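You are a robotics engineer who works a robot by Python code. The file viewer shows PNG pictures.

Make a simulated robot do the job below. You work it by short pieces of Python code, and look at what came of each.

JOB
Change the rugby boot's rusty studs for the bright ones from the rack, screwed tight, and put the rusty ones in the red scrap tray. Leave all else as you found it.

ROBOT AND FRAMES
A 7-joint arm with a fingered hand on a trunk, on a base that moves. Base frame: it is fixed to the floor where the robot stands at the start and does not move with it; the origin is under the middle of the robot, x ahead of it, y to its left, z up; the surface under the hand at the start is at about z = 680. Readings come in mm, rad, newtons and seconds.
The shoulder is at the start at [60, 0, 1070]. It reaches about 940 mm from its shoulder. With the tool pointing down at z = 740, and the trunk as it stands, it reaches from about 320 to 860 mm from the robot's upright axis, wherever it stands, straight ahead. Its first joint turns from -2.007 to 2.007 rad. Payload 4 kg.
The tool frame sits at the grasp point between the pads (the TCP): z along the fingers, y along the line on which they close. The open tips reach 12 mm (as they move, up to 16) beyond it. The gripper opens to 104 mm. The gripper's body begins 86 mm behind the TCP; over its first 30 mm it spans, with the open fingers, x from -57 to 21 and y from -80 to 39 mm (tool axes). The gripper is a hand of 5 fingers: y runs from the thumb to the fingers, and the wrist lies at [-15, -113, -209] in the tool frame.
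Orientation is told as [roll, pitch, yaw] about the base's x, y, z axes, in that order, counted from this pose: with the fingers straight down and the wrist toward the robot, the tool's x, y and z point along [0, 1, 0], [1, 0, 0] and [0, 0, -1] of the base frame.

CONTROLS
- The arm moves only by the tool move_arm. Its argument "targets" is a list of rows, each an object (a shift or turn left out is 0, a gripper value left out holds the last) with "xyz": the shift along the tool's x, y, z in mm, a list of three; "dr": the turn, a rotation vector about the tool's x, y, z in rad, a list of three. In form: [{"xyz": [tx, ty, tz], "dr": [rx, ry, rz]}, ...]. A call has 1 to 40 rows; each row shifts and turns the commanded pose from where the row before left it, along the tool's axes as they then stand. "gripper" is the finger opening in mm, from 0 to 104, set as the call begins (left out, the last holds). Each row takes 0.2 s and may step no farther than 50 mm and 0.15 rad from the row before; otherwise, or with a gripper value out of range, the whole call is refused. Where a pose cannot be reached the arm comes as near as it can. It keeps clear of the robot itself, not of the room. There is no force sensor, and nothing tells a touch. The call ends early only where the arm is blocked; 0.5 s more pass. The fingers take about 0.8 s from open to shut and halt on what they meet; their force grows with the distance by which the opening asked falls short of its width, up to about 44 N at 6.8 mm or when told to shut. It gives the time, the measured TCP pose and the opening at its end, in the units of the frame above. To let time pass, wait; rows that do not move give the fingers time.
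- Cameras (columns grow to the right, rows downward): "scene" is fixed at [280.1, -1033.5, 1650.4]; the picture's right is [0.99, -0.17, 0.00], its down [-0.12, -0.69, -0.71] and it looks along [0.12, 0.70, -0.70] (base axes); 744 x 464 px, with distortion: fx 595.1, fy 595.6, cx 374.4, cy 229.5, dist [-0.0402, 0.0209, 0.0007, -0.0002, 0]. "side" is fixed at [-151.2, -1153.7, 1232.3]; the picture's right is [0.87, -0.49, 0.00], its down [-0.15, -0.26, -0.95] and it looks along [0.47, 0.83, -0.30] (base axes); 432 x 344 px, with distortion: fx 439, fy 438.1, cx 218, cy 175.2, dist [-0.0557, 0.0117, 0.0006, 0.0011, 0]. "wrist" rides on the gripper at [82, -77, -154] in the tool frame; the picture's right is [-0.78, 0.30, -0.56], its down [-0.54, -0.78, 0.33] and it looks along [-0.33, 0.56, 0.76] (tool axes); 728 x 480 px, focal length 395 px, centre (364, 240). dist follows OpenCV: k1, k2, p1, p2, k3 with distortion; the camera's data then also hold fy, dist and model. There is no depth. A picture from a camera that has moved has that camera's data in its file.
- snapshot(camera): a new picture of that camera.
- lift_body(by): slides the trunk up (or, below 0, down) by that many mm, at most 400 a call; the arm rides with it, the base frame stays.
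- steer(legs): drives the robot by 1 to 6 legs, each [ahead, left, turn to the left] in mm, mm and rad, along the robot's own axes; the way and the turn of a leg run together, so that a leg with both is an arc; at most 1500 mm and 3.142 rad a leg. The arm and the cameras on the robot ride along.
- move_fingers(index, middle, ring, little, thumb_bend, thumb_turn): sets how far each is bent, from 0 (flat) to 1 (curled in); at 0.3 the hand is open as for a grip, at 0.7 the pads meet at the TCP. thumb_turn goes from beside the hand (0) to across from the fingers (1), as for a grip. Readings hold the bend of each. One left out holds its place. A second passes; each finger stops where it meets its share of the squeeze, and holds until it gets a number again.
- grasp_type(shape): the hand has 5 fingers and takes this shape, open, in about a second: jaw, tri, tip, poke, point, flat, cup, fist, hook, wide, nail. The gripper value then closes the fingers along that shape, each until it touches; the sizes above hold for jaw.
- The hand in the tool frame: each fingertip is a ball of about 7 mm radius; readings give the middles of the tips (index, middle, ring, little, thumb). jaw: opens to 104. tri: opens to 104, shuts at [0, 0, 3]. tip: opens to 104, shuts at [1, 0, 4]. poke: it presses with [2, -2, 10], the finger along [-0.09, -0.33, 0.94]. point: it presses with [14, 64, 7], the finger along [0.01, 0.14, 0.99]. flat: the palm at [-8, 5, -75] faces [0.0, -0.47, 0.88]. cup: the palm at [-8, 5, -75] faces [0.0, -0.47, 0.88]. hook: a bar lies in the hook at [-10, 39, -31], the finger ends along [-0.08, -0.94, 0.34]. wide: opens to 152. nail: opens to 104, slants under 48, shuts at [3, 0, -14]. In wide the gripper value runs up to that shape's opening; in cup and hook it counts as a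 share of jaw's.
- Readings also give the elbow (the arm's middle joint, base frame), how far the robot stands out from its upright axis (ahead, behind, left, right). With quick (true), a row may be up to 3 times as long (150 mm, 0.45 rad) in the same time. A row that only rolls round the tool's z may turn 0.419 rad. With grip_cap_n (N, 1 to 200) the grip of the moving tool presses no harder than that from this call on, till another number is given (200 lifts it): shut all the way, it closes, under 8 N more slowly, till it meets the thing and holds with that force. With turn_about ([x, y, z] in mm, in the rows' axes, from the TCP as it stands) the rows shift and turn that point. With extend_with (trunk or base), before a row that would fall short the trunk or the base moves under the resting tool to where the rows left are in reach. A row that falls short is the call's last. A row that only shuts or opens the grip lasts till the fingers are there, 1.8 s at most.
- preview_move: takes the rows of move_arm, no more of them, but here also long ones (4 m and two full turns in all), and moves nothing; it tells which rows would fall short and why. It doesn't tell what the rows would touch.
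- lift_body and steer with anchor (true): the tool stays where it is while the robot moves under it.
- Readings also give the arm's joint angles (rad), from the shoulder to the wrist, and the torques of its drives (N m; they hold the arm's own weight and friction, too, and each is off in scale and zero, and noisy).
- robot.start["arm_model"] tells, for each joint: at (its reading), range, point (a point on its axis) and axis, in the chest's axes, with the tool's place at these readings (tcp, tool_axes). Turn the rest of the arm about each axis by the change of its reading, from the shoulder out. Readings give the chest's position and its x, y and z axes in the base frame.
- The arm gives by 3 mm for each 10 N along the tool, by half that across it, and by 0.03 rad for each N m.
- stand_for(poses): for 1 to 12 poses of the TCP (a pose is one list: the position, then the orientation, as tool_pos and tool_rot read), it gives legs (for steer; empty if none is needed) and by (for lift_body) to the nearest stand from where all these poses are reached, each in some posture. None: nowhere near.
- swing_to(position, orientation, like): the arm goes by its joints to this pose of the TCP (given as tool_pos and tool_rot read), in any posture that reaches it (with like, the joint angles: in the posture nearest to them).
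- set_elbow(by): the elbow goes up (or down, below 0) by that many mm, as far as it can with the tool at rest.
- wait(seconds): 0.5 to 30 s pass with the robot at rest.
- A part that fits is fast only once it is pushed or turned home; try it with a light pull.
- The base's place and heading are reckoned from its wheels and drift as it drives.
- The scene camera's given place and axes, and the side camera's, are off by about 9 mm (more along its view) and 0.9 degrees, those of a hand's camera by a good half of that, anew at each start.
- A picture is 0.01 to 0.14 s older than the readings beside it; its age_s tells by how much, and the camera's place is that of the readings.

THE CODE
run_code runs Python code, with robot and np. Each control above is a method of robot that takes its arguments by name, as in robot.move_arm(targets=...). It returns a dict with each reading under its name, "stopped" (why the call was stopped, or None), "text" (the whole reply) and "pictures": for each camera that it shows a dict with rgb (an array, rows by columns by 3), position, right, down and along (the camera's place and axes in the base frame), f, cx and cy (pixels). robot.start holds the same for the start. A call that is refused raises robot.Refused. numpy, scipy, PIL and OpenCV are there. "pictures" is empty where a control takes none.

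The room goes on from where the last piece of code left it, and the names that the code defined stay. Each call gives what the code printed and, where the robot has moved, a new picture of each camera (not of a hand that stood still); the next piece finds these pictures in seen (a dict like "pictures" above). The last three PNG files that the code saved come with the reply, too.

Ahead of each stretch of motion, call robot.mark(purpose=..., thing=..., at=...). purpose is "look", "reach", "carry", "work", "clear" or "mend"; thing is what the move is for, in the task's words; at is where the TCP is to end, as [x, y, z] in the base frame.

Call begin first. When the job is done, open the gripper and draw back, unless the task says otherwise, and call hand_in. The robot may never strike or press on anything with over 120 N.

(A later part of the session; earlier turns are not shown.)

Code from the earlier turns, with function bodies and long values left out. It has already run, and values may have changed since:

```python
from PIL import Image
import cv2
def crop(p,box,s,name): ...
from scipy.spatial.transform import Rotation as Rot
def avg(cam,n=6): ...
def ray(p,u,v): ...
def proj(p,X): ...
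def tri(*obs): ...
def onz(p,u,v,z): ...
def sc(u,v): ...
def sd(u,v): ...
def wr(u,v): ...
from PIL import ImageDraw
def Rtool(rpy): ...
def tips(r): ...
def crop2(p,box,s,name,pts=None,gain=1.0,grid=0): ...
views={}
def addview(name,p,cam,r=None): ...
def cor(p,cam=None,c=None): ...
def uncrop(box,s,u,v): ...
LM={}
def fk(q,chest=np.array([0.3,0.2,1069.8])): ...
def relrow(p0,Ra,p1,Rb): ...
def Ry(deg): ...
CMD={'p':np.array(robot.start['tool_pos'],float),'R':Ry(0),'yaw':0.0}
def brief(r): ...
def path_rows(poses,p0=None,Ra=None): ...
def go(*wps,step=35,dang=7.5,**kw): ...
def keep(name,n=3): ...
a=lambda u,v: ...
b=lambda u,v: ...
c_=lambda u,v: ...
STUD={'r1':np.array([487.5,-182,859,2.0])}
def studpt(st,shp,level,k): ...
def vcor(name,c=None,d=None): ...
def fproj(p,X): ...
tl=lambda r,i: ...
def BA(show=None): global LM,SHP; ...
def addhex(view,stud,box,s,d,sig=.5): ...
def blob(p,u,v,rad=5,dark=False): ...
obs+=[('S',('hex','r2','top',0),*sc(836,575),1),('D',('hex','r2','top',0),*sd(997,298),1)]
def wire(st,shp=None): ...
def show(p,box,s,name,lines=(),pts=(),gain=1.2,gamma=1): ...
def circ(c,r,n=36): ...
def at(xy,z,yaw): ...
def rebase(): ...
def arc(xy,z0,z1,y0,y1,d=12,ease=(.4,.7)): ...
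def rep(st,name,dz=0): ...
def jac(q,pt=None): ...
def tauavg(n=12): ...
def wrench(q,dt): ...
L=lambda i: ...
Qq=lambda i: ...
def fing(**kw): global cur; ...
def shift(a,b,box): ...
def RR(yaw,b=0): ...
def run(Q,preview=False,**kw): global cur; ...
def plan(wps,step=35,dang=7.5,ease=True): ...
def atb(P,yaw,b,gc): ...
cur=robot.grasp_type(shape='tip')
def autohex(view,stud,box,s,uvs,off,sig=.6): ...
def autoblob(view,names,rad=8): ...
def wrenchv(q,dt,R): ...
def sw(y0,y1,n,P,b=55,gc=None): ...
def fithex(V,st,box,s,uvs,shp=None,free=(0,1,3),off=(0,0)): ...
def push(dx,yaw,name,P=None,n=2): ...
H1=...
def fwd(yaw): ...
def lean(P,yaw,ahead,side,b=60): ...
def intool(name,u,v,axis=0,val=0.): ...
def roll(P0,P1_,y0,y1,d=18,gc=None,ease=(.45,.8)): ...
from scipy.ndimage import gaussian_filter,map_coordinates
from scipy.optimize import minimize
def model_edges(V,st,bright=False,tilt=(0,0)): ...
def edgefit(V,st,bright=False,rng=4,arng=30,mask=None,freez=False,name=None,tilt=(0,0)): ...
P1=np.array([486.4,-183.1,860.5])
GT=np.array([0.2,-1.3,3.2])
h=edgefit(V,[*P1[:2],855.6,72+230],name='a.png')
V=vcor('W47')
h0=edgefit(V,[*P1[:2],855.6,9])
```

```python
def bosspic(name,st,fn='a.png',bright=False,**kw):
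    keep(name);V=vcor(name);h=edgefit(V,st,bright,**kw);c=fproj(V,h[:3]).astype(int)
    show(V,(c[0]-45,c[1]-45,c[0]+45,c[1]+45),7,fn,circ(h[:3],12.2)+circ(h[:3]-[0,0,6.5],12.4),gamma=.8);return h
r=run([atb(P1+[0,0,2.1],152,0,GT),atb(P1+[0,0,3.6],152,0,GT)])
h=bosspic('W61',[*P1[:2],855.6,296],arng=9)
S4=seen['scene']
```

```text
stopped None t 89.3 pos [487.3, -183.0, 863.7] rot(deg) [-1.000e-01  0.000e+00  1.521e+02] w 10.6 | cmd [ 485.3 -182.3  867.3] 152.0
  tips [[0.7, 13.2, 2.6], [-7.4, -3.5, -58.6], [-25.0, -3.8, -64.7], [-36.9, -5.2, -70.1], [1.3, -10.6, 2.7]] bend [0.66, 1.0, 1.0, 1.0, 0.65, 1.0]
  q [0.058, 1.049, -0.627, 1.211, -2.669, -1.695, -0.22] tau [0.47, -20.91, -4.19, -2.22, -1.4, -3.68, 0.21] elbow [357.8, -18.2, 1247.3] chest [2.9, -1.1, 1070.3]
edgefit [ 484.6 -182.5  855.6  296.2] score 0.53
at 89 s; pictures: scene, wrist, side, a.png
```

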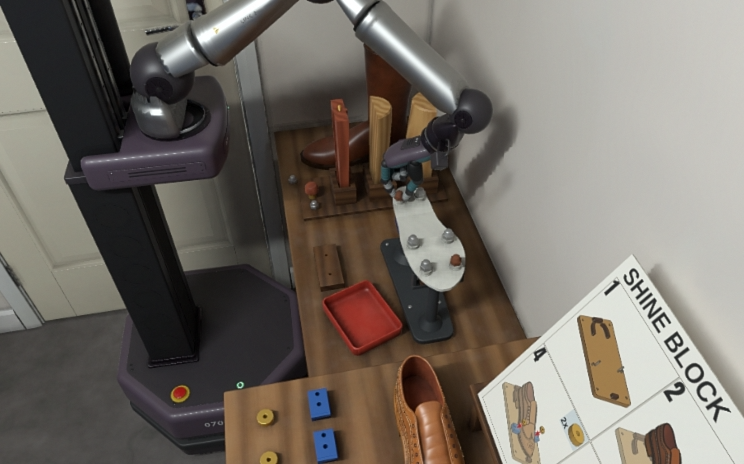

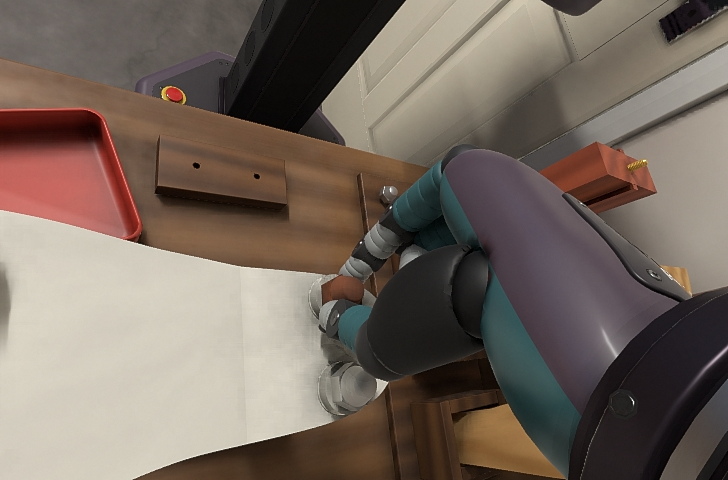

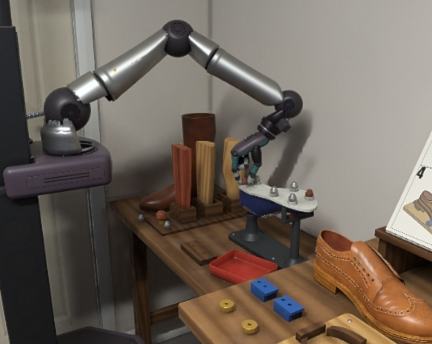

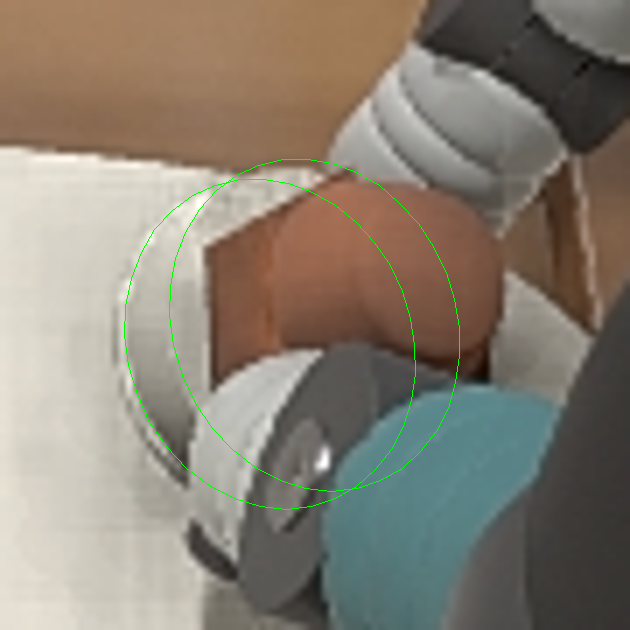

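```python
def windback(P,y1,lift=14,op=28,d=21):
    y0=CMD['yaw'];sg=np.sign(y1-y0);u=np.array([0,0,1.])
    Q=[(*CMD['p'],y0),atb(P+u*lift*.65,y0+sg*3,0,GT),atb(P+u*lift,y0+sg*10,0,GT)]
    Q+=roll(P+u*lift,P+u*lift,y0+sg*10,y1-sg*10,d,ease=(.7,))
    Q+=[atb(P+u*lift*.5,y1-sg*3,0,GT),atb(P+u*2,y1,0,GT),atb(P,y1,0,GT)]
    return run(Q,gripper=op)
def close(P=None,**kw): return run([(*CMD['p'],CMD['yaw'],CMD['b'])],gripper=0,**kw)
def unscrew(P,y1,rise=.6,pull=3.):
    u=np.array([0,0,1.]);Q=roll(P,P+u*rise,CMD['yaw'],y1,15)
    if pull: Q+=[atb(P+u*(rise+pull),y1,0,GT)]
    return run(Q)
P1=np.array([486.4,-183.1,861.3])
robot.mark(purpose='work',thing='unscrew the rusty stud at the heel',at=[486,-183,865])
r=windback(P1,-94);keep('W62');h=edgefit(vcor('W62'),[*P1[:2],856.3,296],name='b.png')
if abs(h[3]-296)<12:
    r=close();r=unscrew(P1,152)
    h=bosspic('W63',[*P1[:2],856.5,296+243])
```

```text
stopped None t 94.4 pos [486.5, -183.8, 864.3] rot(deg) [  0.1   0.1 -94.3] w 26.7 | cmd [ 486.1 -184.4  864.5] -94.0
  tips [[-0.2, 20.5, 3.6], [-9.1, -4.0, -46.4], [-24.2, -7.3, -55.4], [-35.8, -8.5, -61.7], [0.7, -22.4, 2.6]] bend [0.58, 0.93, 0.95, 0.96, 0.59, 1.0]
  q [-0.049, 0.656, -0.272, 1.845, -0.749, 0.742, 2.066] tau [-0.43, -15.34, -1.92, -5.22, -0.38, 0.4, 0.07] elbow [274.6, 9.7, 1346.4] chest [1.7, -0.1, 1070.4]
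edgefit [ 485.2 -183.5  856.3  297.5] score 0.62
stopped None t 95.7 pos [486.3, -183.8, 864.3] rot(deg) [  0.1  -0.1 -94.3] w 10.2 | cmd [ 486.1 -184.4  864.5] -94.0
  tips [[1.1, 13.3, 5.0], [-9.5, -4.5, -50.0], [-25.2, -6.0, -58.6], [-36.5, -7.9, -64.7], [-0.5, -14.6, 2.3]] bend [0.64, 0.95, 0.97, 0.98, 0.65, 1.0]
  q [-0.051, 0.656, -0.272, 1.845, -0.75, 0.742, 2.068] tau [-1.19, -14.95, -0.79, -4.84, -0.2, 0.09, -0.06] elbow [270.3, 9.0, 1348.2] chest [1.6, -0.2, 1070.5]
stopped None t 100.8 pos [486.0, -185.1, 865.9] rot(deg) [1.00e-01 0.00e+00 1.52e+02] w 9.2 | cmd [ 485.3 -182.3  868.1] 152.0
  tips [[0.8, 13.2, 3.9], [-8.5, -2.1, -57.8], [-25.3, -4.2, -65.3], [-35.9, -6.2, -70.2], [-1.1, -12.5, 2.3]] bend [0.65, 1.0, 1.0, 1.0, 0.65, 1.0]
  q [0.183, 0.986, -0.384, 1.213, -2.836, -1.649, -0.105] tau [-1.04, -21.65, -2.57, -2.58, -0.56, -3.74, 0.13] elbow [347.3, -55.0, 1263.6] chest [4.7, -0.3, 1070.8]
edgefit [ 485.5 -183.3  856.5  545. ] score 0.52
at 101 s; pictures: scene, wrist, side, b.png, a.png
```

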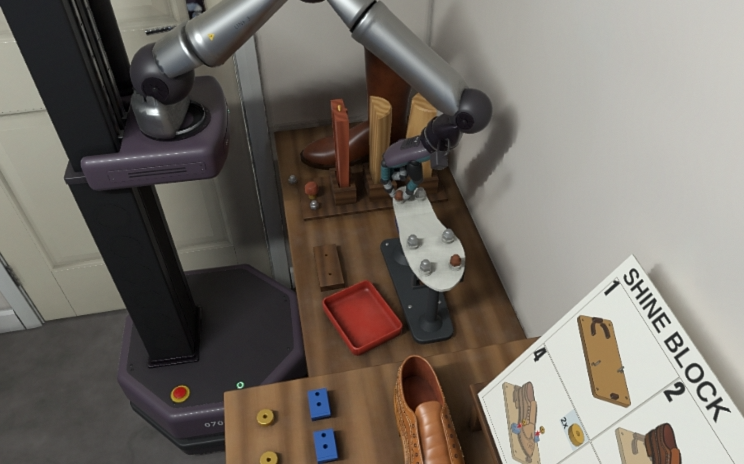

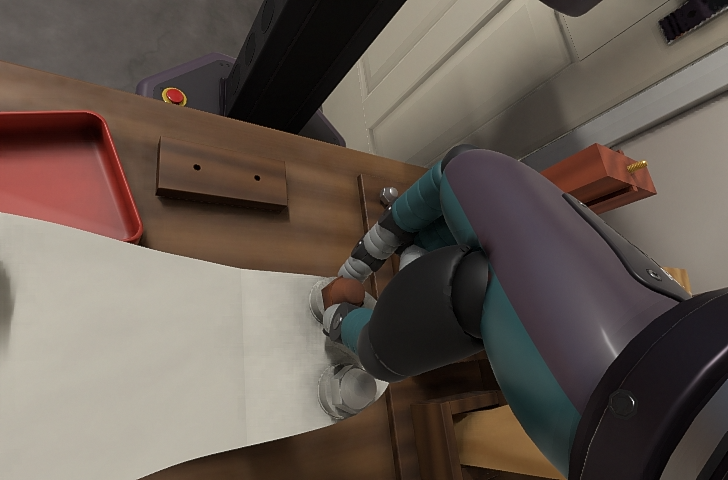

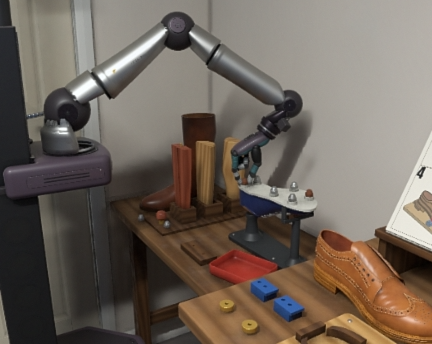

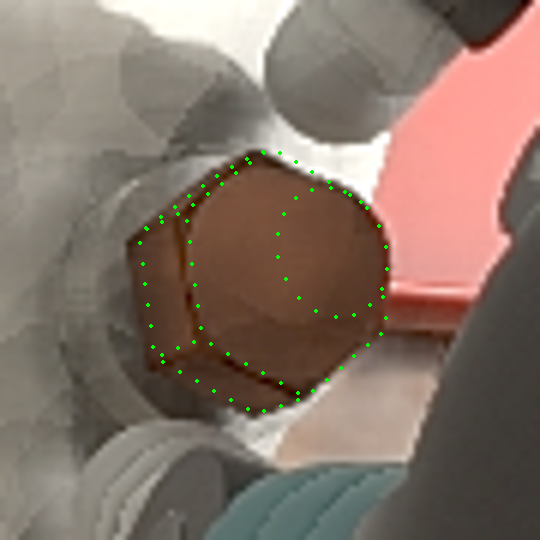

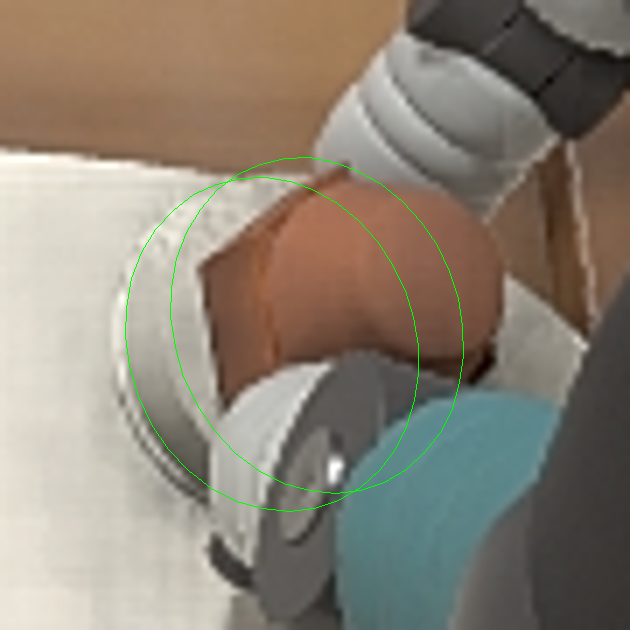

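```python
print(wrench(cur['joint angles'],np.array(cur['joint torques'])-np.array(views['W52']['r']['joint torques'])))
P1=np.array([486.2,-183.1,862.0])
rr=run(roll(P1,P1,152,-145,20)+roll(P1,P1,-145,155,20),preview=True)
if not rr['would fall short'] if 'would fall short' in rr else True:
    r=windback(P1,-145);keep('W64');h=edgefit(vcor('W64'),[*P1[:2],857,545],name='b.png')
    if abs(h[3]-545)<12:
        r=close();r=unscrew(P1,152,.8)
        h=bosspic('W65',[*P1[:2],857.5,545+297])
```

```text
(array([ 0.86, -9.08,  7.4 ,  0.11]), array([0.59, 0.74, 1.08, 0.07]))
every row is in reach
fingertips at the last pose, as now bent (base frame): [[473.0, -178.0, 860.0], [490.0, -176.0, 922.0], [499.0, -162.0, 929.0], [506.0, -152.0, 934.0], [496.0, -187.0, 862.0]]
stopped None t 106.0 pos [482.8, -183.3, 864.4] rot(deg) [ 3.000e-01  1.000e-01 -1.448e+02] w 31.3 | cmd [ 485.  -183.7  865.2] -145.0
  tips [[0.0, 21.2, 4.3], [-9.3, -3.9, -46.7], [-24.7, -6.6, -55.9], [-37.2, -8.9, -62.5], [0.2, -22.3, 2.1]] bend [0.59, 0.93, 0.95, 0.96, 0.58, 1.0]
  q [-0.079, 0.867, -0.429, 1.482, -0.175, 1.267, 2.335] tau [-1.11, -18.43, -2.56, -4.79, -0.57, 0.42, 0.02] elbow [326.6, 21.4, 1297.0] chest [1.8, -0.2, 1069.0]
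edgefit [ 485.5 -183.4  857.   548. ] score 0.55
stopped None t 107.5 pos [484.3, -182.6, 863.2] rot(deg) [ 2.000e-01 -1.000e-01 -1.446e+02] w 15.4 | cmd [ 485.  -183.7  865.2] -145.0
  tips [[0.3, 12.8, 2.6], [-7.8, -3.2, -51.4], [-25.2, -7.1, -59.8], [-36.3, -7.7, -66.0], [-1.1, -12.9, 1.2]] bend [0.66, 0.95, 0.98, 0.99, 0.63, 1.0]
  q [-0.08, 0.869, -0.428, 1.48, -0.175, 1.265, 2.337] tau [0.56, -17.93, -4.23, -3.74, -1.07, 1.4, 0.07] elbow [325.9, 22.9, 1299.3] chest [2.7, 0.5, 1069.1]
stopped None t 112.7 pos [487.4, -183.2, 865.4] rot(deg) [ -0.2   0.2 151.8] w 14.8 | cmd [ 485.1 -182.3  869. ] 152.0
  tips [[1.4, 13.6, 2.9], [-8.1, -3.4, -59.3], [-25.9, -3.5, -65.7], [-37.4, -4.7, -70.5], [-1.9, -9.7, 1.1]] bend [0.65, 1.0, 1.0, 1.0, 0.64, 1.0]
  q [0.031, 1.066, -0.686, 1.21, -2.627, -1.709, -0.246] tau [-1.12, -21.78, -4.16, -1.93, -1.15, -3.6, 0.2] elbow [365.9, -10.1, 1236.7] chest [3.7, -1.3, 1070.4]
edgefit [ 484.9 -183.9  857.5  851.2] score 0.56
at 113 s; pictures: scene, wrist, side, b.png, a.png
```

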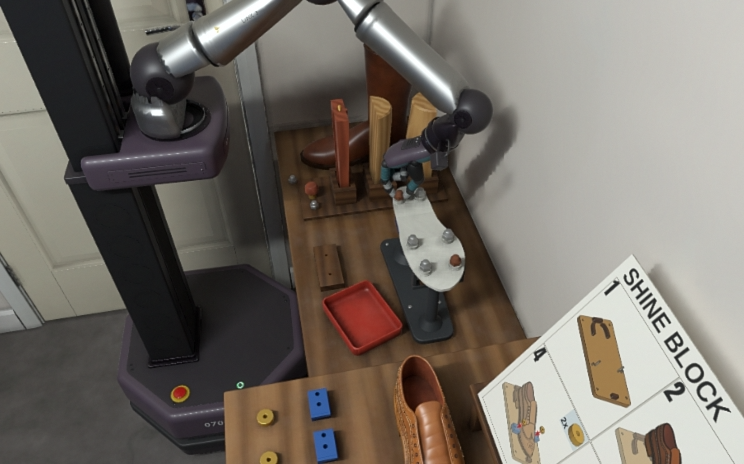

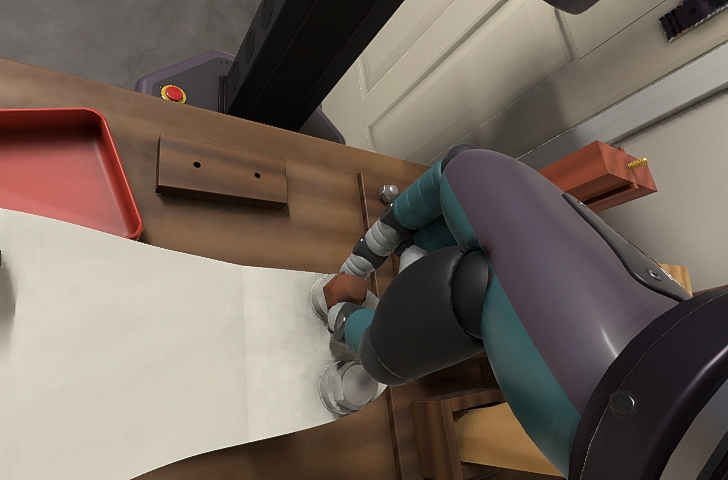

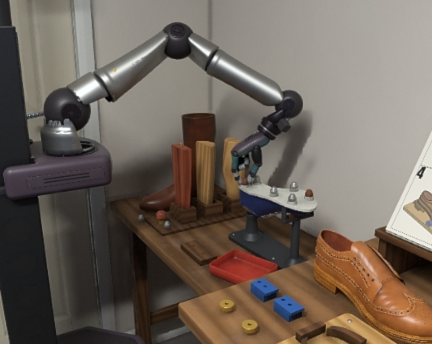

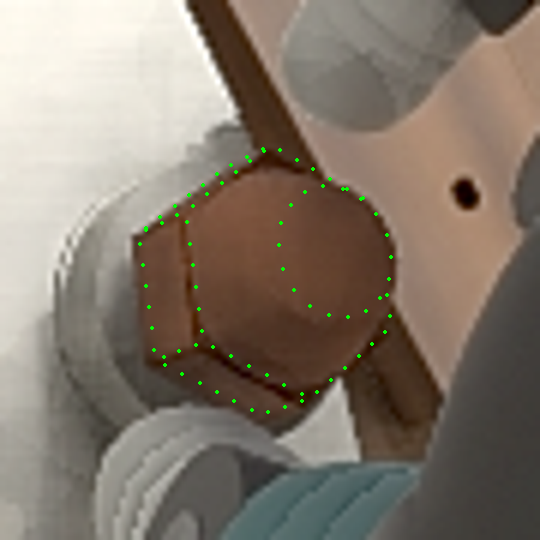

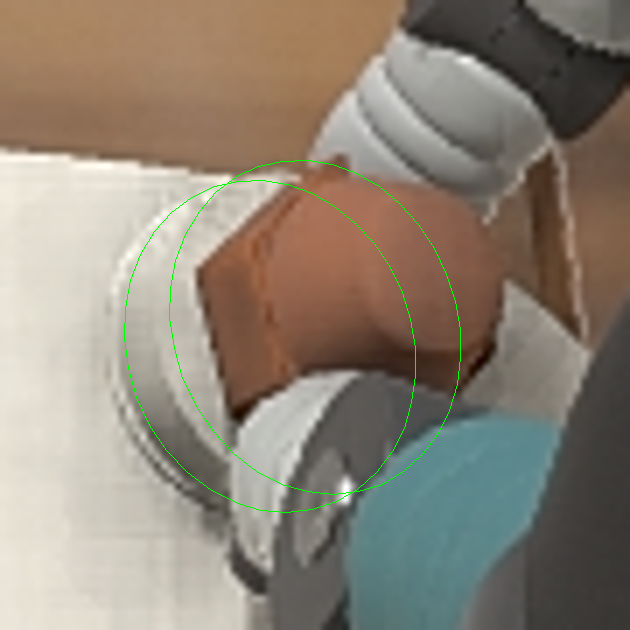

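```python
r=run([atb(P1+[0,0,3.8],152,0,GT+[0,3,0]),atb(P1+[0,0,4.2],152,0,GT+[0,6,0])])
print(wrench(cur['joint angles'],np.array(cur['joint torques'])-np.array(views['W52']['r']['joint torques'])))
h=bosspic('W66',[*P1[:2],857.5,851],arng=9)
```

```text
stopped None t 113.5 pos [489.0, -185.2, 864.4] rot(deg) [-1.000e-01 -2.000e-01  1.521e+02] w 14.7 | cmd [ 490.4 -185.1  869.4] 152.0
  tips [[0.6, 15.2, 3.4], [-8.1, -3.4, -59.3], [-25.9, -3.5, -65.7], [-37.4, -4.7, -70.5], [-1.9, -8.5, 1.1]] bend [0.64, 1.0, 1.0, 1.0, 0.65, 1.0]
  q [0.038, 1.079, -0.684, 1.189, -2.625, -1.723, -0.243] tau [0.13, -22.96, -4.88, -5.83, -0.57, -1.58, 0.12] elbow [367.3, -10.8, 1235.6] chest [1.6, 0.4, 1070.5]
(array([-0.33,  0.39,  6.5 ,  0.01]), array([0.59, 0.76, 1.09, 0.07]))
edgefit [ 484.9 -182.7  857.5  852.4] score 0.56
at 113 s; pictures: scene, wrist, side, a.png
```

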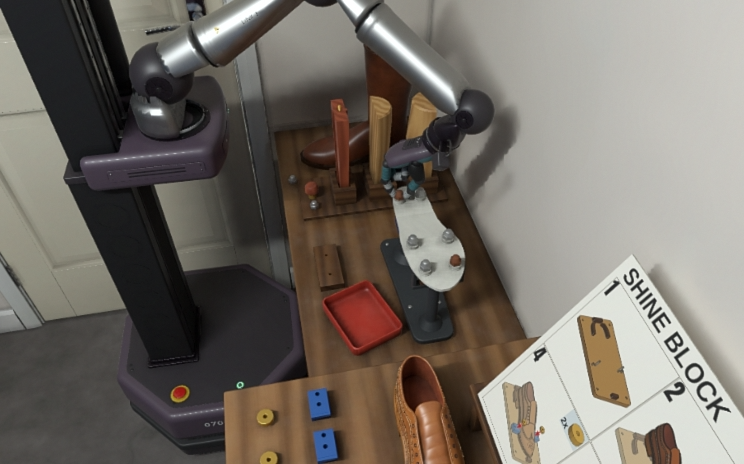

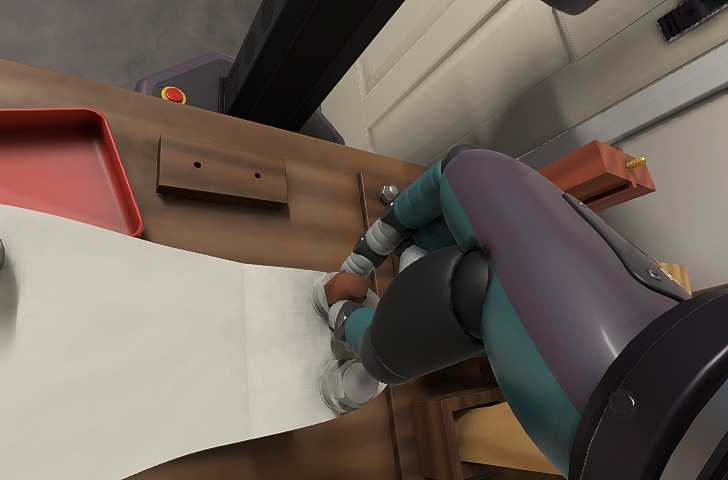

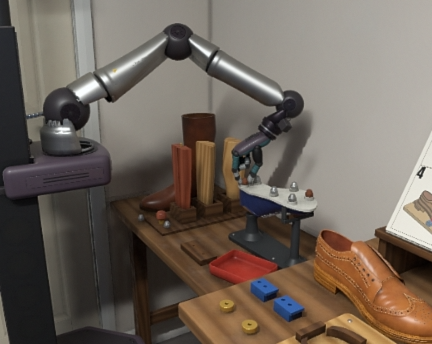

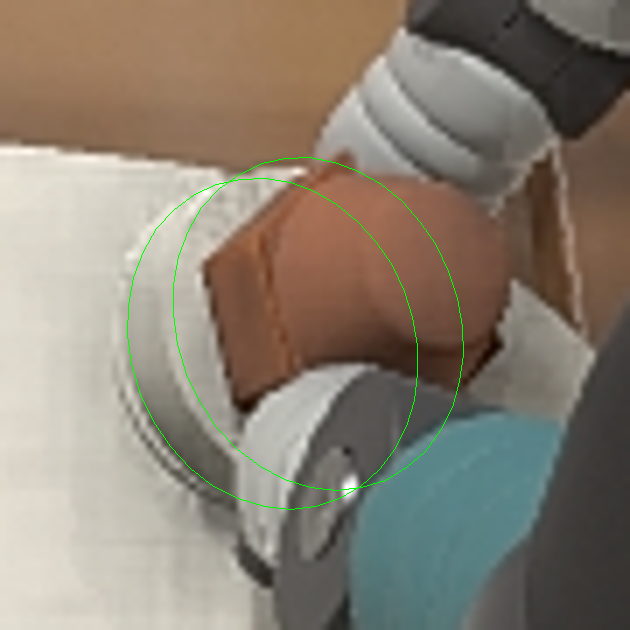

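```python
P1=np.array([486.2,-183.1,862.5])
r=windback(P1,-138);keep('W67');h=edgefit(vcor('W67'),[*P1[:2],857.5,852],name='b.png')
if abs(h[3]-852)<12:
    r=close(grip_cap_n=20);r=unscrew(P1,152,.8)
    print(wrench(cur['joint angles'],np.array(cur['joint torques'])-np.array(views['W52']['r']['joint torques'])))
    h=bosspic('W68',[*P1[:2],858,852+290])
```

```text
stopped None t 119.6 pos [484.3, -183.0, 863.2] rot(deg) [  -0.2    0.  -138. ] w 27.1 | cmd [ 485.1 -183.8  865.7] -138.0
  tips [[1.3, 20.3, 3.8], [-9.0, -3.9, -46.4], [-24.9, -6.6, -56.8], [-36.4, -8.9, -61.7], [-0.2, -22.4, 3.4]] bend [0.58, 0.93, 0.95, 0.96, 0.59, 1.0]
  q [0.059, 0.813, -0.194, 1.522, -0.393, 1.241, 2.396] tau [-0.24, -17.86, -1.31, -5.44, -0.43, 0.6, -0.02] elbow [313.8, -15.3, 1311.1] chest [1.1, 0.6, 1070.4]
edgefit [ 485.6 -182.9  857.5  853.3] score 0.56
stopped None t 120.8 pos [484.5, -183.2, 862.8] rot(deg) [  -0.3    0.  -137.9] w 11.2 | cmd [ 485.1 -183.8  865.7] -138.0
  tips [[1.4, 11.9, 3.6], [-8.6, -3.5, -51.8], [-25.0, -7.4, -59.6], [-35.8, -7.7, -65.7], [-0.1, -14.6, 2.7]] bend [0.65, 0.96, 0.97, 0.98, 0.65, 1.0]
  q [0.059, 0.812, -0.194, 1.522, -0.393, 1.243, 2.393] tau [-0.54, -16.97, -1.45, -5.18, -0.42, 0.12, 0.0] elbow [312.7, -13.4, 1311.6] chest [1.5, 1.6, 1069.3]
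stopped None t 126.2 pos [484.7, -183.8, 864.9] rot(deg) [-1.000e-01 -4.000e-01  1.522e+02] w 8.3 | cmd [ 485.1 -182.3  869.5] 152.0
  tips [[1.4, 9.3, 4.1], [-8.7, -2.3, -58.1], [-25.1, -4.6, -65.6], [-37.1, -5.7, -69.8], [-1.0, -15.3, 2.4]] bend [0.68, 1.0, 1.0, 1.0, 0.64, 1.0]
  q [0.185, 0.986, -0.38, 1.216, -2.836, -1.651, -0.106] tau [0.66, -20.81, -3.65, -4.07, -0.99, -2.03, 0.19] elbow [345.0, -55.4, 1263.2] chest [3.2, 0.6, 1069.5]
(array([-1.87, -3.24,  3.53,  0.04]), array([0.59, 0.74, 1.08, 0.07]))
edgefit [ 485.6 -183.   858.  1147.3] score 0.55
at 126 s; pictures: scene, wrist, side, b.png, a.png
```

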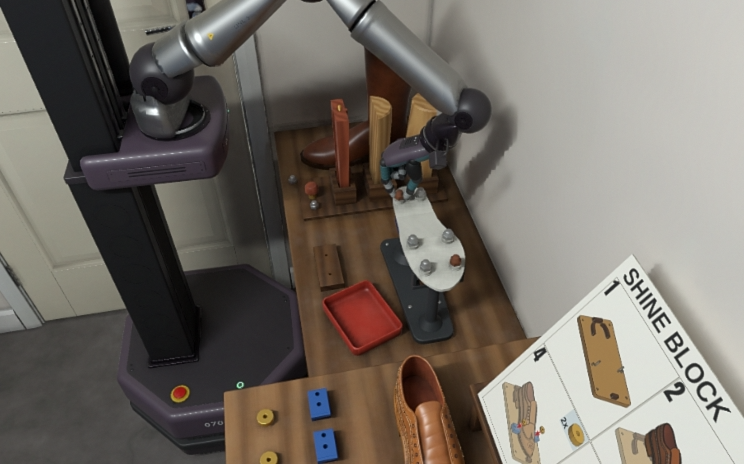

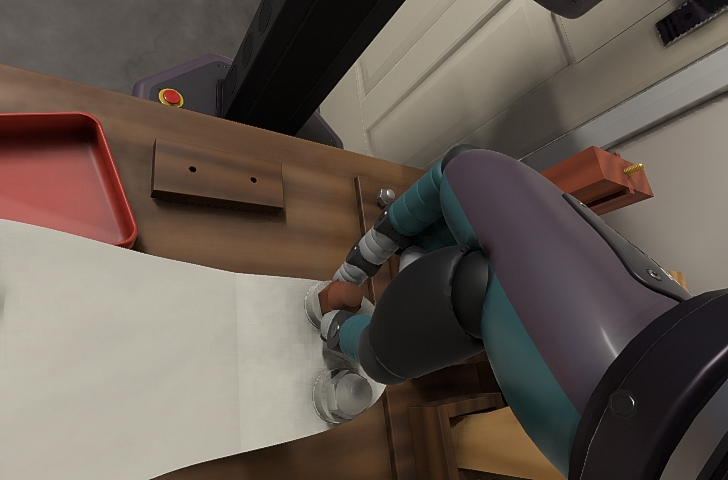

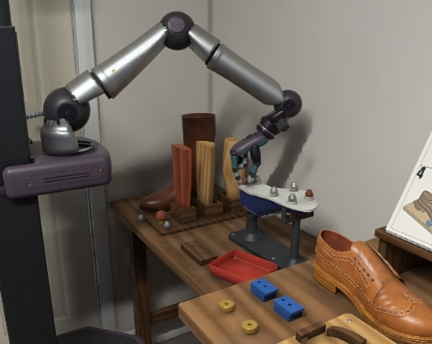

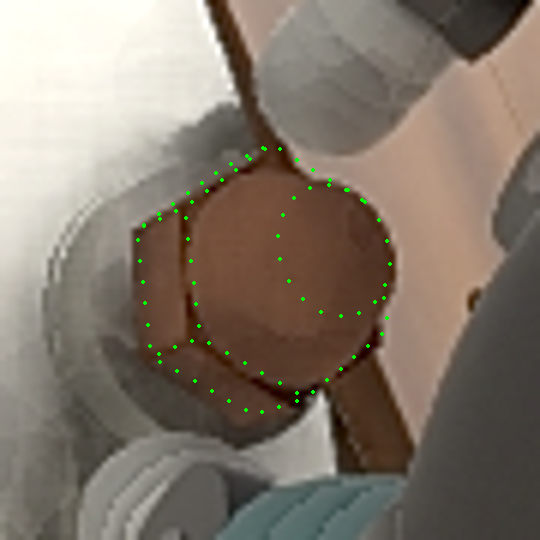

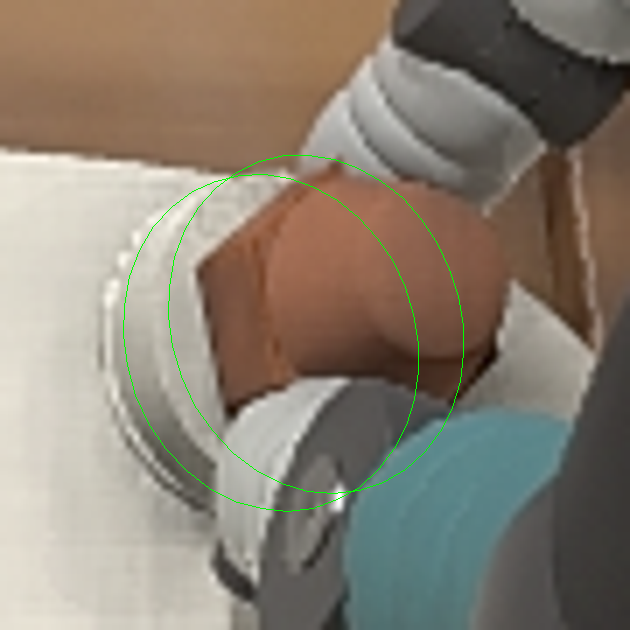

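```python
ims=[]
for nm in ['W21','W23','W35','W36','W37']:
    V=vcor(nm)
    for k in ['bB','bA']:
        c=fproj(V,LM[k]);print(nm,k,c.round(1))
def tile(items,fn,half=24,s=7,gamma=.7,cols=4):
    ims=[]
    for nm,X,lines in items:
        V=vcor(nm);c=fproj(V,X).round().astype(int);box=(c[0]-half,c[1]-half,c[0]+half,c[1]+half)
        show(V,box,s,'t.tmp.jpg',lines,gamma=gamma);ims.append(Image.open('t.tmp.jpg').copy())
    w=ims[0].width;out=Image.new('RGB',(w*cols,w*((len(ims)+cols-1)//cols)))
    for i,im in enumerate(ims): out.paste(im,(w*(i%cols),w*(i//cols)))
    out.save(fn)
for nm,k,uv in [('W21','bB',(42,90)),('W23','bB',(123,74)),('W35','bB',(246,96)),('W36','bB',(282,110)),('W37','bB',(321,133)),('W35','bA',(283,37)),('W36','bA',(325,62)),('W37','bA',(367,93))]: obs.append((nm,k,*uv,1.5))
autoblob('W21',['screw1'])
BA(['bA','bB','corner','knob'])
tile([(n,LM['bB'],()) for n in ['W21','W23','W35','W37']]+[(n,LM['bA'],()) for n in ['W35','W36','W37']]+[('W52',LM['bB'],())],'a.png')
```

```text
W21 bB [42.  91.5]
W21 bA [ 17.7 -29. ]
W23 bB [121.5  74.3]
W23 bA [130.7 -21.1]
W35 bB [245.7  95. ]
W35 bA [283.   37.3]
W36 bB [281.5 109.9]
W36 bA [324.3  62.8]
W37 bB [320.7 132.5]
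W37 bA [365.3  93.5]
W21 screw1 [214.6 309.2] [-0.7 -0.8]
('c', 'scene') [4.7713, 0.5489, -9.3101, -0.0131, 0.007, 0.0028] [3.8, 3.7, 5.4, 0.0, 0.0, 0.0]
('c', 'side') [0.4974, -3.4742, -3.9834, 0.0079, 0.0029, 0.0002] [4.6, 4.9, 4.9, 0.0, 0.0, 0.0]
('c', 'wrist') [8.7641, 6.1364, -4.9212, -0.0057, 0.0013, -0.0064] [0.7, 0.6, 1.0, 0.0, 0.0, 0.0]
('l', 'bA') [278.1, 105.0, 691.8] [1.5, 3.7, 2.9]
('l', 'bB') [321.5, -6.6, 700.1] [1.1, 2.3, 2.6]
('l', 'corner') [293.9, -35.2, 683.5] [1.8, 5.2, 4.2]
('l', 'knob') [320.3, 34.8, 716.9] [2.0, 5.9, 4.3]
('s', 'r1') [486.8, -183.1, 855.6, 1.7] [0.3, 0.3, 0.8, 0.4]
('s', 'r2') [545.2, -383.5, 872.1, 0.0] [0.7, 1.4, 1.0, 1.4]
('shp', 0) [10.4, 7.8, 14.6] [0.1, 0.2, 0.4]
big [('W0', ('hex', 'r1', 'b', 2), [-0.2, 1.0]), ('W2', ('hex', 'r2', 't', 3), [0.5, 1.6])]
at 126 s; pictures: a.png
```

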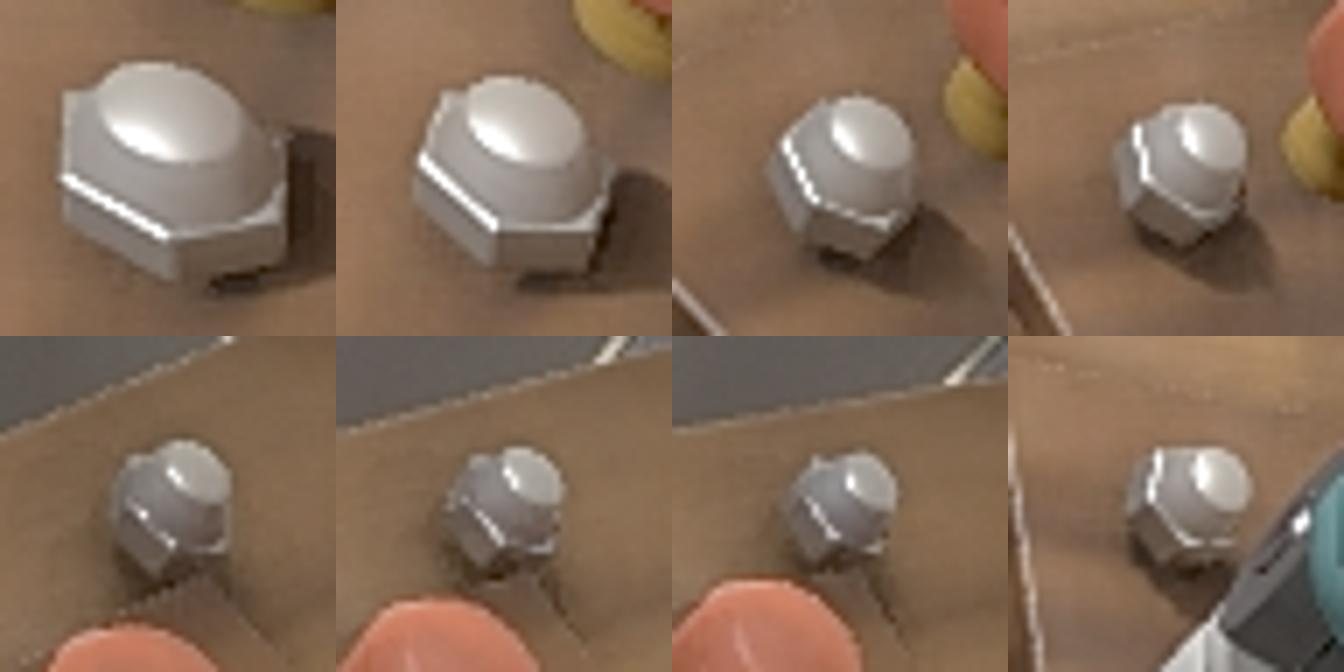

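```python
ANG=1147.
def flat_near(ang,y): # yaw of a flat nearest to y
    return y+((ang+30-y+30)%60-30)
def cycle(xy,z0,ys,ye,tag,bias=1.3,pull=4):
    global ANG
    zr=z0+0.8*ANG/360;P=np.array([*xy,zr+4.7+bias]);y0=flat_near(ANG,ys)
    windback(P,y0);zg=cur['tool_pos'][2];keep(tag+'a');h=edgefit(vcor(tag+'a'),[*xy,zr,ANG],name='b.png')
    if abs(h[3]-ANG)>12: print('angle off');return None
    close();unscrew(P,ye,0.8*(ye-y0)/360,pull)
    h=bosspic(tag+'b',[*xy,zr+.7,h[3]+ye-y0]);ANG=h[3]
    print('ANG',ANG,'rise of hand',cur['tool_pos'][2]-zg,'lag',CMD['p'][2]-cur['tool_pos'][2]);return h
h=cycle((486.0,-183.1),855.6,-143,152,'W69')
print(wrench(cur['joint angles'],np.array(cur['joint torques'])-np.array(views['W52']['r']['joint torques'])))
```

```text
stopped None t 131.4 pos [483.3, -183.1, 864.4] rot(deg) [ 0.000e+00  1.000e-01 -1.429e+02] w 28.9 | cmd [ 484.8 -183.7  867.3] -143.0
  tips [[0.8, 19.6, 3.8], [-9.3, -3.3, -45.8], [-25.1, -6.6, -55.3], [-36.0, -9.1, -62.1], [0.0, -22.1, 2.8]] bend [0.58, 0.93, 0.95, 0.96, 0.59, 1.0]
  q [-0.077, 0.857, -0.417, 1.494, -0.199, 1.253, 2.327] tau [-1.0, -18.03, -2.51, -5.19, -0.59, 0.41, 0.05] elbow [323.1, 20.6, 1299.5] chest [2.2, 1.2, 1069.3]
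edgefit [ 484.2 -184.   858.1 1146.9] score 0.56
stopped None t 133.1 pos [483.4, -181.6, 864.2] rot(deg) [ 0.000e+00  1.000e-01 -1.429e+02] w 10.6 | cmd [ 484.8 -183.7  867.3] -143.0
  tips [[1.4, 10.3, 4.0], [-8.9, -3.4, -53.8], [-23.9, -6.8, -62.8], [-36.4, -7.9, -68.2], [-0.4, -14.6, 2.8]] bend [0.66, 0.98, 1.0, 1.0, 0.64, 1.0]
  q [-0.077, 0.857, -0.415, 1.496, -0.199, 1.253, 2.327] tau [-0.08, -18.3, -3.21, -5.37, -0.79, 0.51, 0.02] elbow [323.1, 20.6, 1299.5] chest [2.2, 1.3, 1069.3]
stopped None t 138.3 pos [484.1, -181.4, 867.3] rot(deg) [  0.   -0.3 152.3] w 9.6 | cmd [ 484.9 -182.3  872. ] 152.0
  tips [[1.3, 9.5, 3.7], [-8.0, -2.1, -59.7], [-25.3, -4.2, -66.0], [-37.5, -5.1, -70.5], [0.9, -16.6, 3.5]] bend [0.67, 1.0, 1.0, 1.0, 0.64, 1.0]
  q [0.021, 1.066, -0.695, 1.22, -2.627, -1.716, -0.253] tau [1.48, -22.64, -6.48, -3.43, -2.1, -2.16, 0.32] elbow [366.2, -7.6, 1241.2] chest [3.7, -0.2, 1070.4]
edgefit [ 485.7 -184.1  858.8 1440.4] score 0.57
ANG 1440.39471538882 rise of hand 2.8999999999999773 lag 4.704444444444562
(array([-5.18, -3.9 ,  7.64,  0.09]), array([0.6 , 0.76, 1.1 , 0.07]))
at 138 s; pictures: scene, wrist, side, b.png, a.png
```

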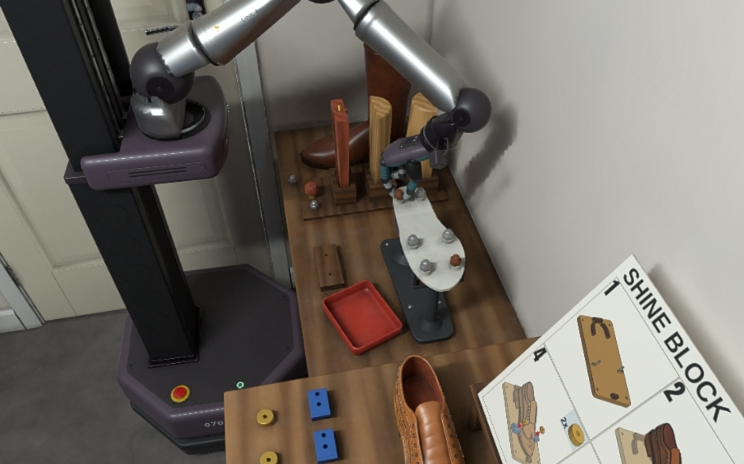

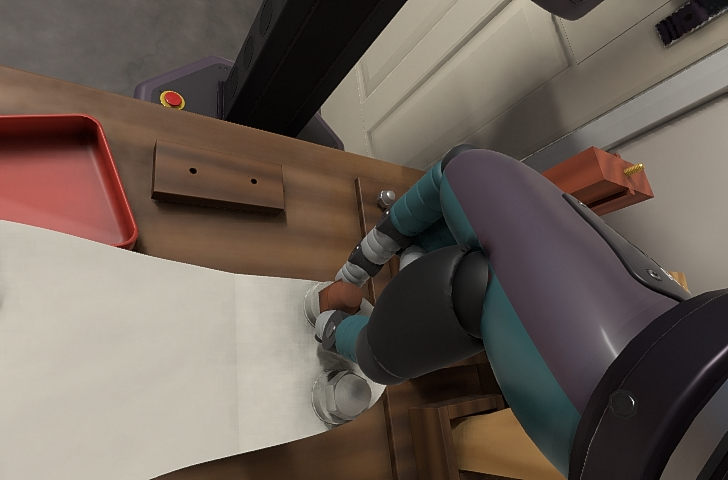

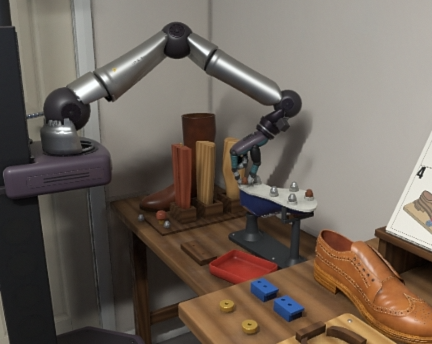

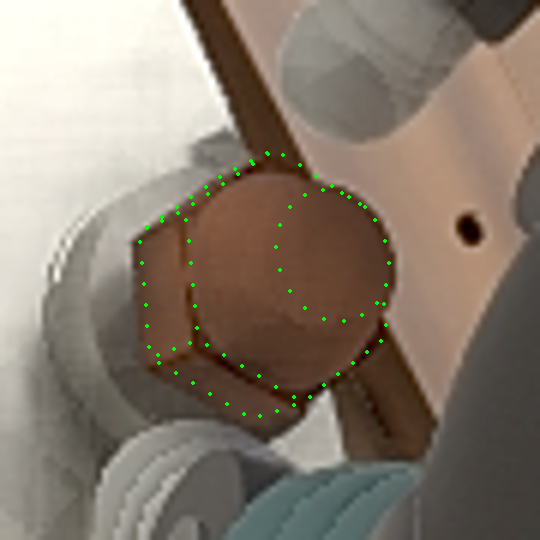

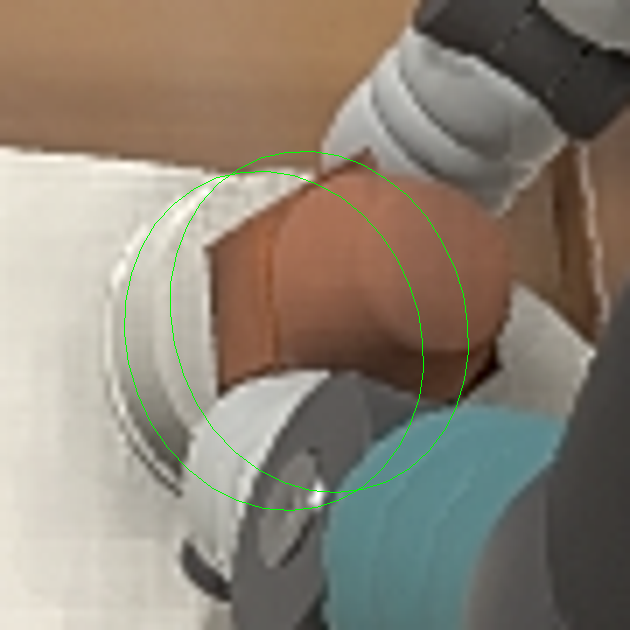

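```python
def profile(nm,st):
    V=vcor(nm);h=edgefit(V,st,arng=9);c=fproj(V,h[:3]+[0,0,3]);d=fproj(V,h[:3]+[0,0,4])-c;k=np.linalg.norm(d);d/=k
    M=np.array([[d[0]/8,-d[1]/8,c[0]-d[0]*40+d[1]*10],[d[1]/8,d[0]/8,c[1]-d[1]*40-d[0]*10]])
    print(nm,'px/mm',k.round(2));return cv2.warpAffine(V['rgb'],M,(640,160),flags=cv2.INTER_CUBIC|cv2.WARP_INVERSE_MAP)
rows=[profile(n,[486,-183,855.6+.8*a/360,a]) for n,a in [('W47',9),('W61',296),('W63',545),('W66',852),('W68',1147),('W69b',1440)]]
im=np.concatenate(rows,0);im=(255*(im/255.)**1.3).astype(np.uint8)
for x in range(0,640,40): im[::8,x]=(0,255,0)
Image.fromarray(im).save('a.png')
```

```text
edgefit [ 487.3 -182.2  855.6    4.3] score 0.61
W47 px/mm 1.14
edgefit [ 484.8 -182.9  856.3  296.1] score 0.53
W61 px/mm 1.13
edgefit [ 485.6 -183.4  856.8  544.9] score 0.53
W63 px/mm 1.13
edgefit [ 484.9 -182.7  857.5  852.4] score 0.56
W66 px/mm 1.15
edgefit [ 485.7 -183.   858.1 1147.6] score 0.56
W68 px/mm 1.13
edgefit [ 485.7 -184.1  858.8 1438.3] score 0.57
W69b px/mm 1.14
at 138 s; pictures: a.png
```

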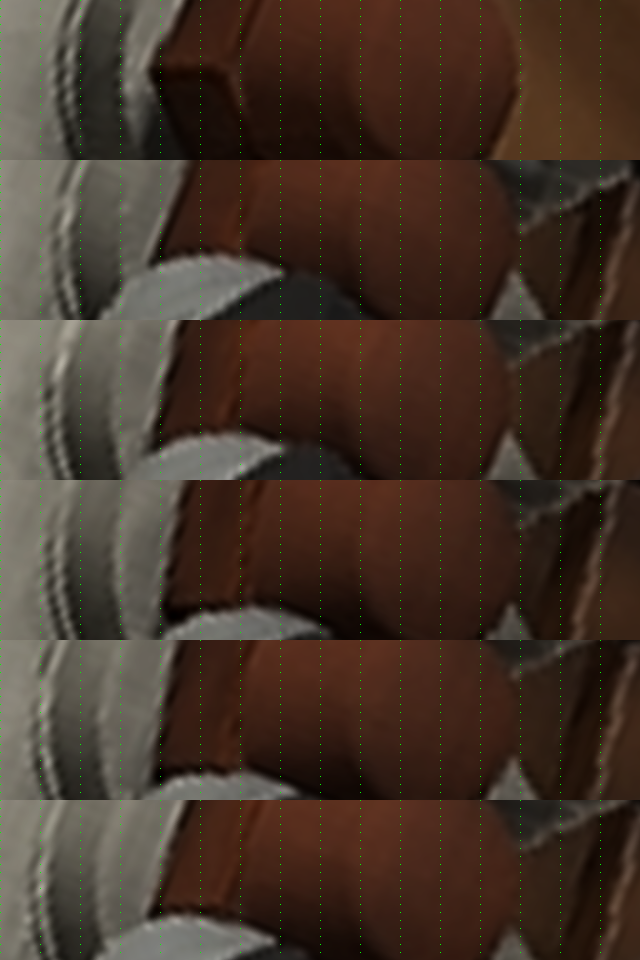

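```python
def unscrew(P,y1,rise=.6,pull=3.):
    Q=[list(q) for q in roll(P,P+[0,0,rise],CMD['yaw'],y1,15)];n=len(Q)
    m=min(n,10)
    for i in range(m): Q[n-m+i][2]+=pull*(i+1)/m
    return run(Q)
h=cycle((486.0,-183.1),855.6,-143,152,'W70',pull=3.5)
print(wrench(cur['joint angles'],np.array(cur['joint torques'])-np.array(views['W52']['r']['joint torques'])))
```

```text
stopped None t 144.0 pos [484.3, -182.1, 864.3] rot(deg) [ 2.000e-01  1.000e-01 -1.495e+02] w 27.0 | cmd [ 484.8 -183.6  868. ] -149.6
  tips [[0.1, 22.0, 3.8], [-9.7, -4.2, -46.7], [-25.0, -7.3, -55.5], [-36.4, -7.2, -62.0], [0.1, -23.2, 2.6]] bend [0.58, 0.93, 0.95, 0.97, 0.6, 1.0]
  q [-0.016, 0.866, -0.354, 1.452, -0.192, 1.321, 2.424] tau [-0.37, -18.32, -2.57, -5.06, -0.46, 0.45, -0.04] elbow [328.0, 1.9, 1298.1] chest [2.1, 1.2, 1069.7]
edgefit [ 485.8 -183.2  858.8 1443.5] score 0.57
stopped None t 145.7 pos [484.4, -181.8, 864.0] rot(deg) [ 2.000e-01  1.000e-01 -1.495e+02] w 10.5 | cmd [ 484.8 -183.6  868. ] -149.6
  tips [[0.8, 11.0, 4.4], [-7.8, -3.1, -54.7], [-25.3, -6.8, -62.2], [-35.9, -7.7, -68.0], [0.3, -15.9, 2.9]] bend [0.66, 0.97, 1.0, 1.0, 0.64, 1.0]
  q [-0.016, 0.867, -0.354, 1.452, -0.192, 1.321, 2.424] tau [-0.05, -18.87, -3.19, -4.99, -0.75, 0.71, -0.01] elbow [328.0, 1.9, 1298.1] chest [2.3, 1.3, 1069.7]
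stopped None t 150.7 pos [483.6, -182.4, 868.2] rot(deg) [-2.000e-01  1.000e-01  1.519e+02] w 10.2 | cmd [ 484.9 -182.3  872.2] 152.0
  tips [[0.8, 11.0, 4.4], [-7.8, -1.9, -58.5], [-24.6, -4.0, -65.8], [-37.4, -4.9, -70.9], [3.6, -16.2, 3.0]] bend [0.66, 1.0, 1.0, 1.0, 0.64, 1.0]
  q [-0.003, 1.082, -0.754, 1.22, -2.581, -1.731, -0.279] tau [-1.08, -20.14, -4.01, -4.9, -0.32, -0.78, -0.07] elbow [371.5, 1.5, 1236.4] chest [2.5, -0.5, 1070.0]
edgefit [ 482.9 -182.   859.5 1725.7] score 0.45
ANG 1725.6549789450648 rise of hand 3.900000000000091 lag 3.9711111111110995
(array([ 0.29,  0.54, -0.14,  0.16]), array([0.6 , 0.77, 1.11, 0.07]))
at 151 s; pictures: scene, wrist, side, b.png, a.png
```

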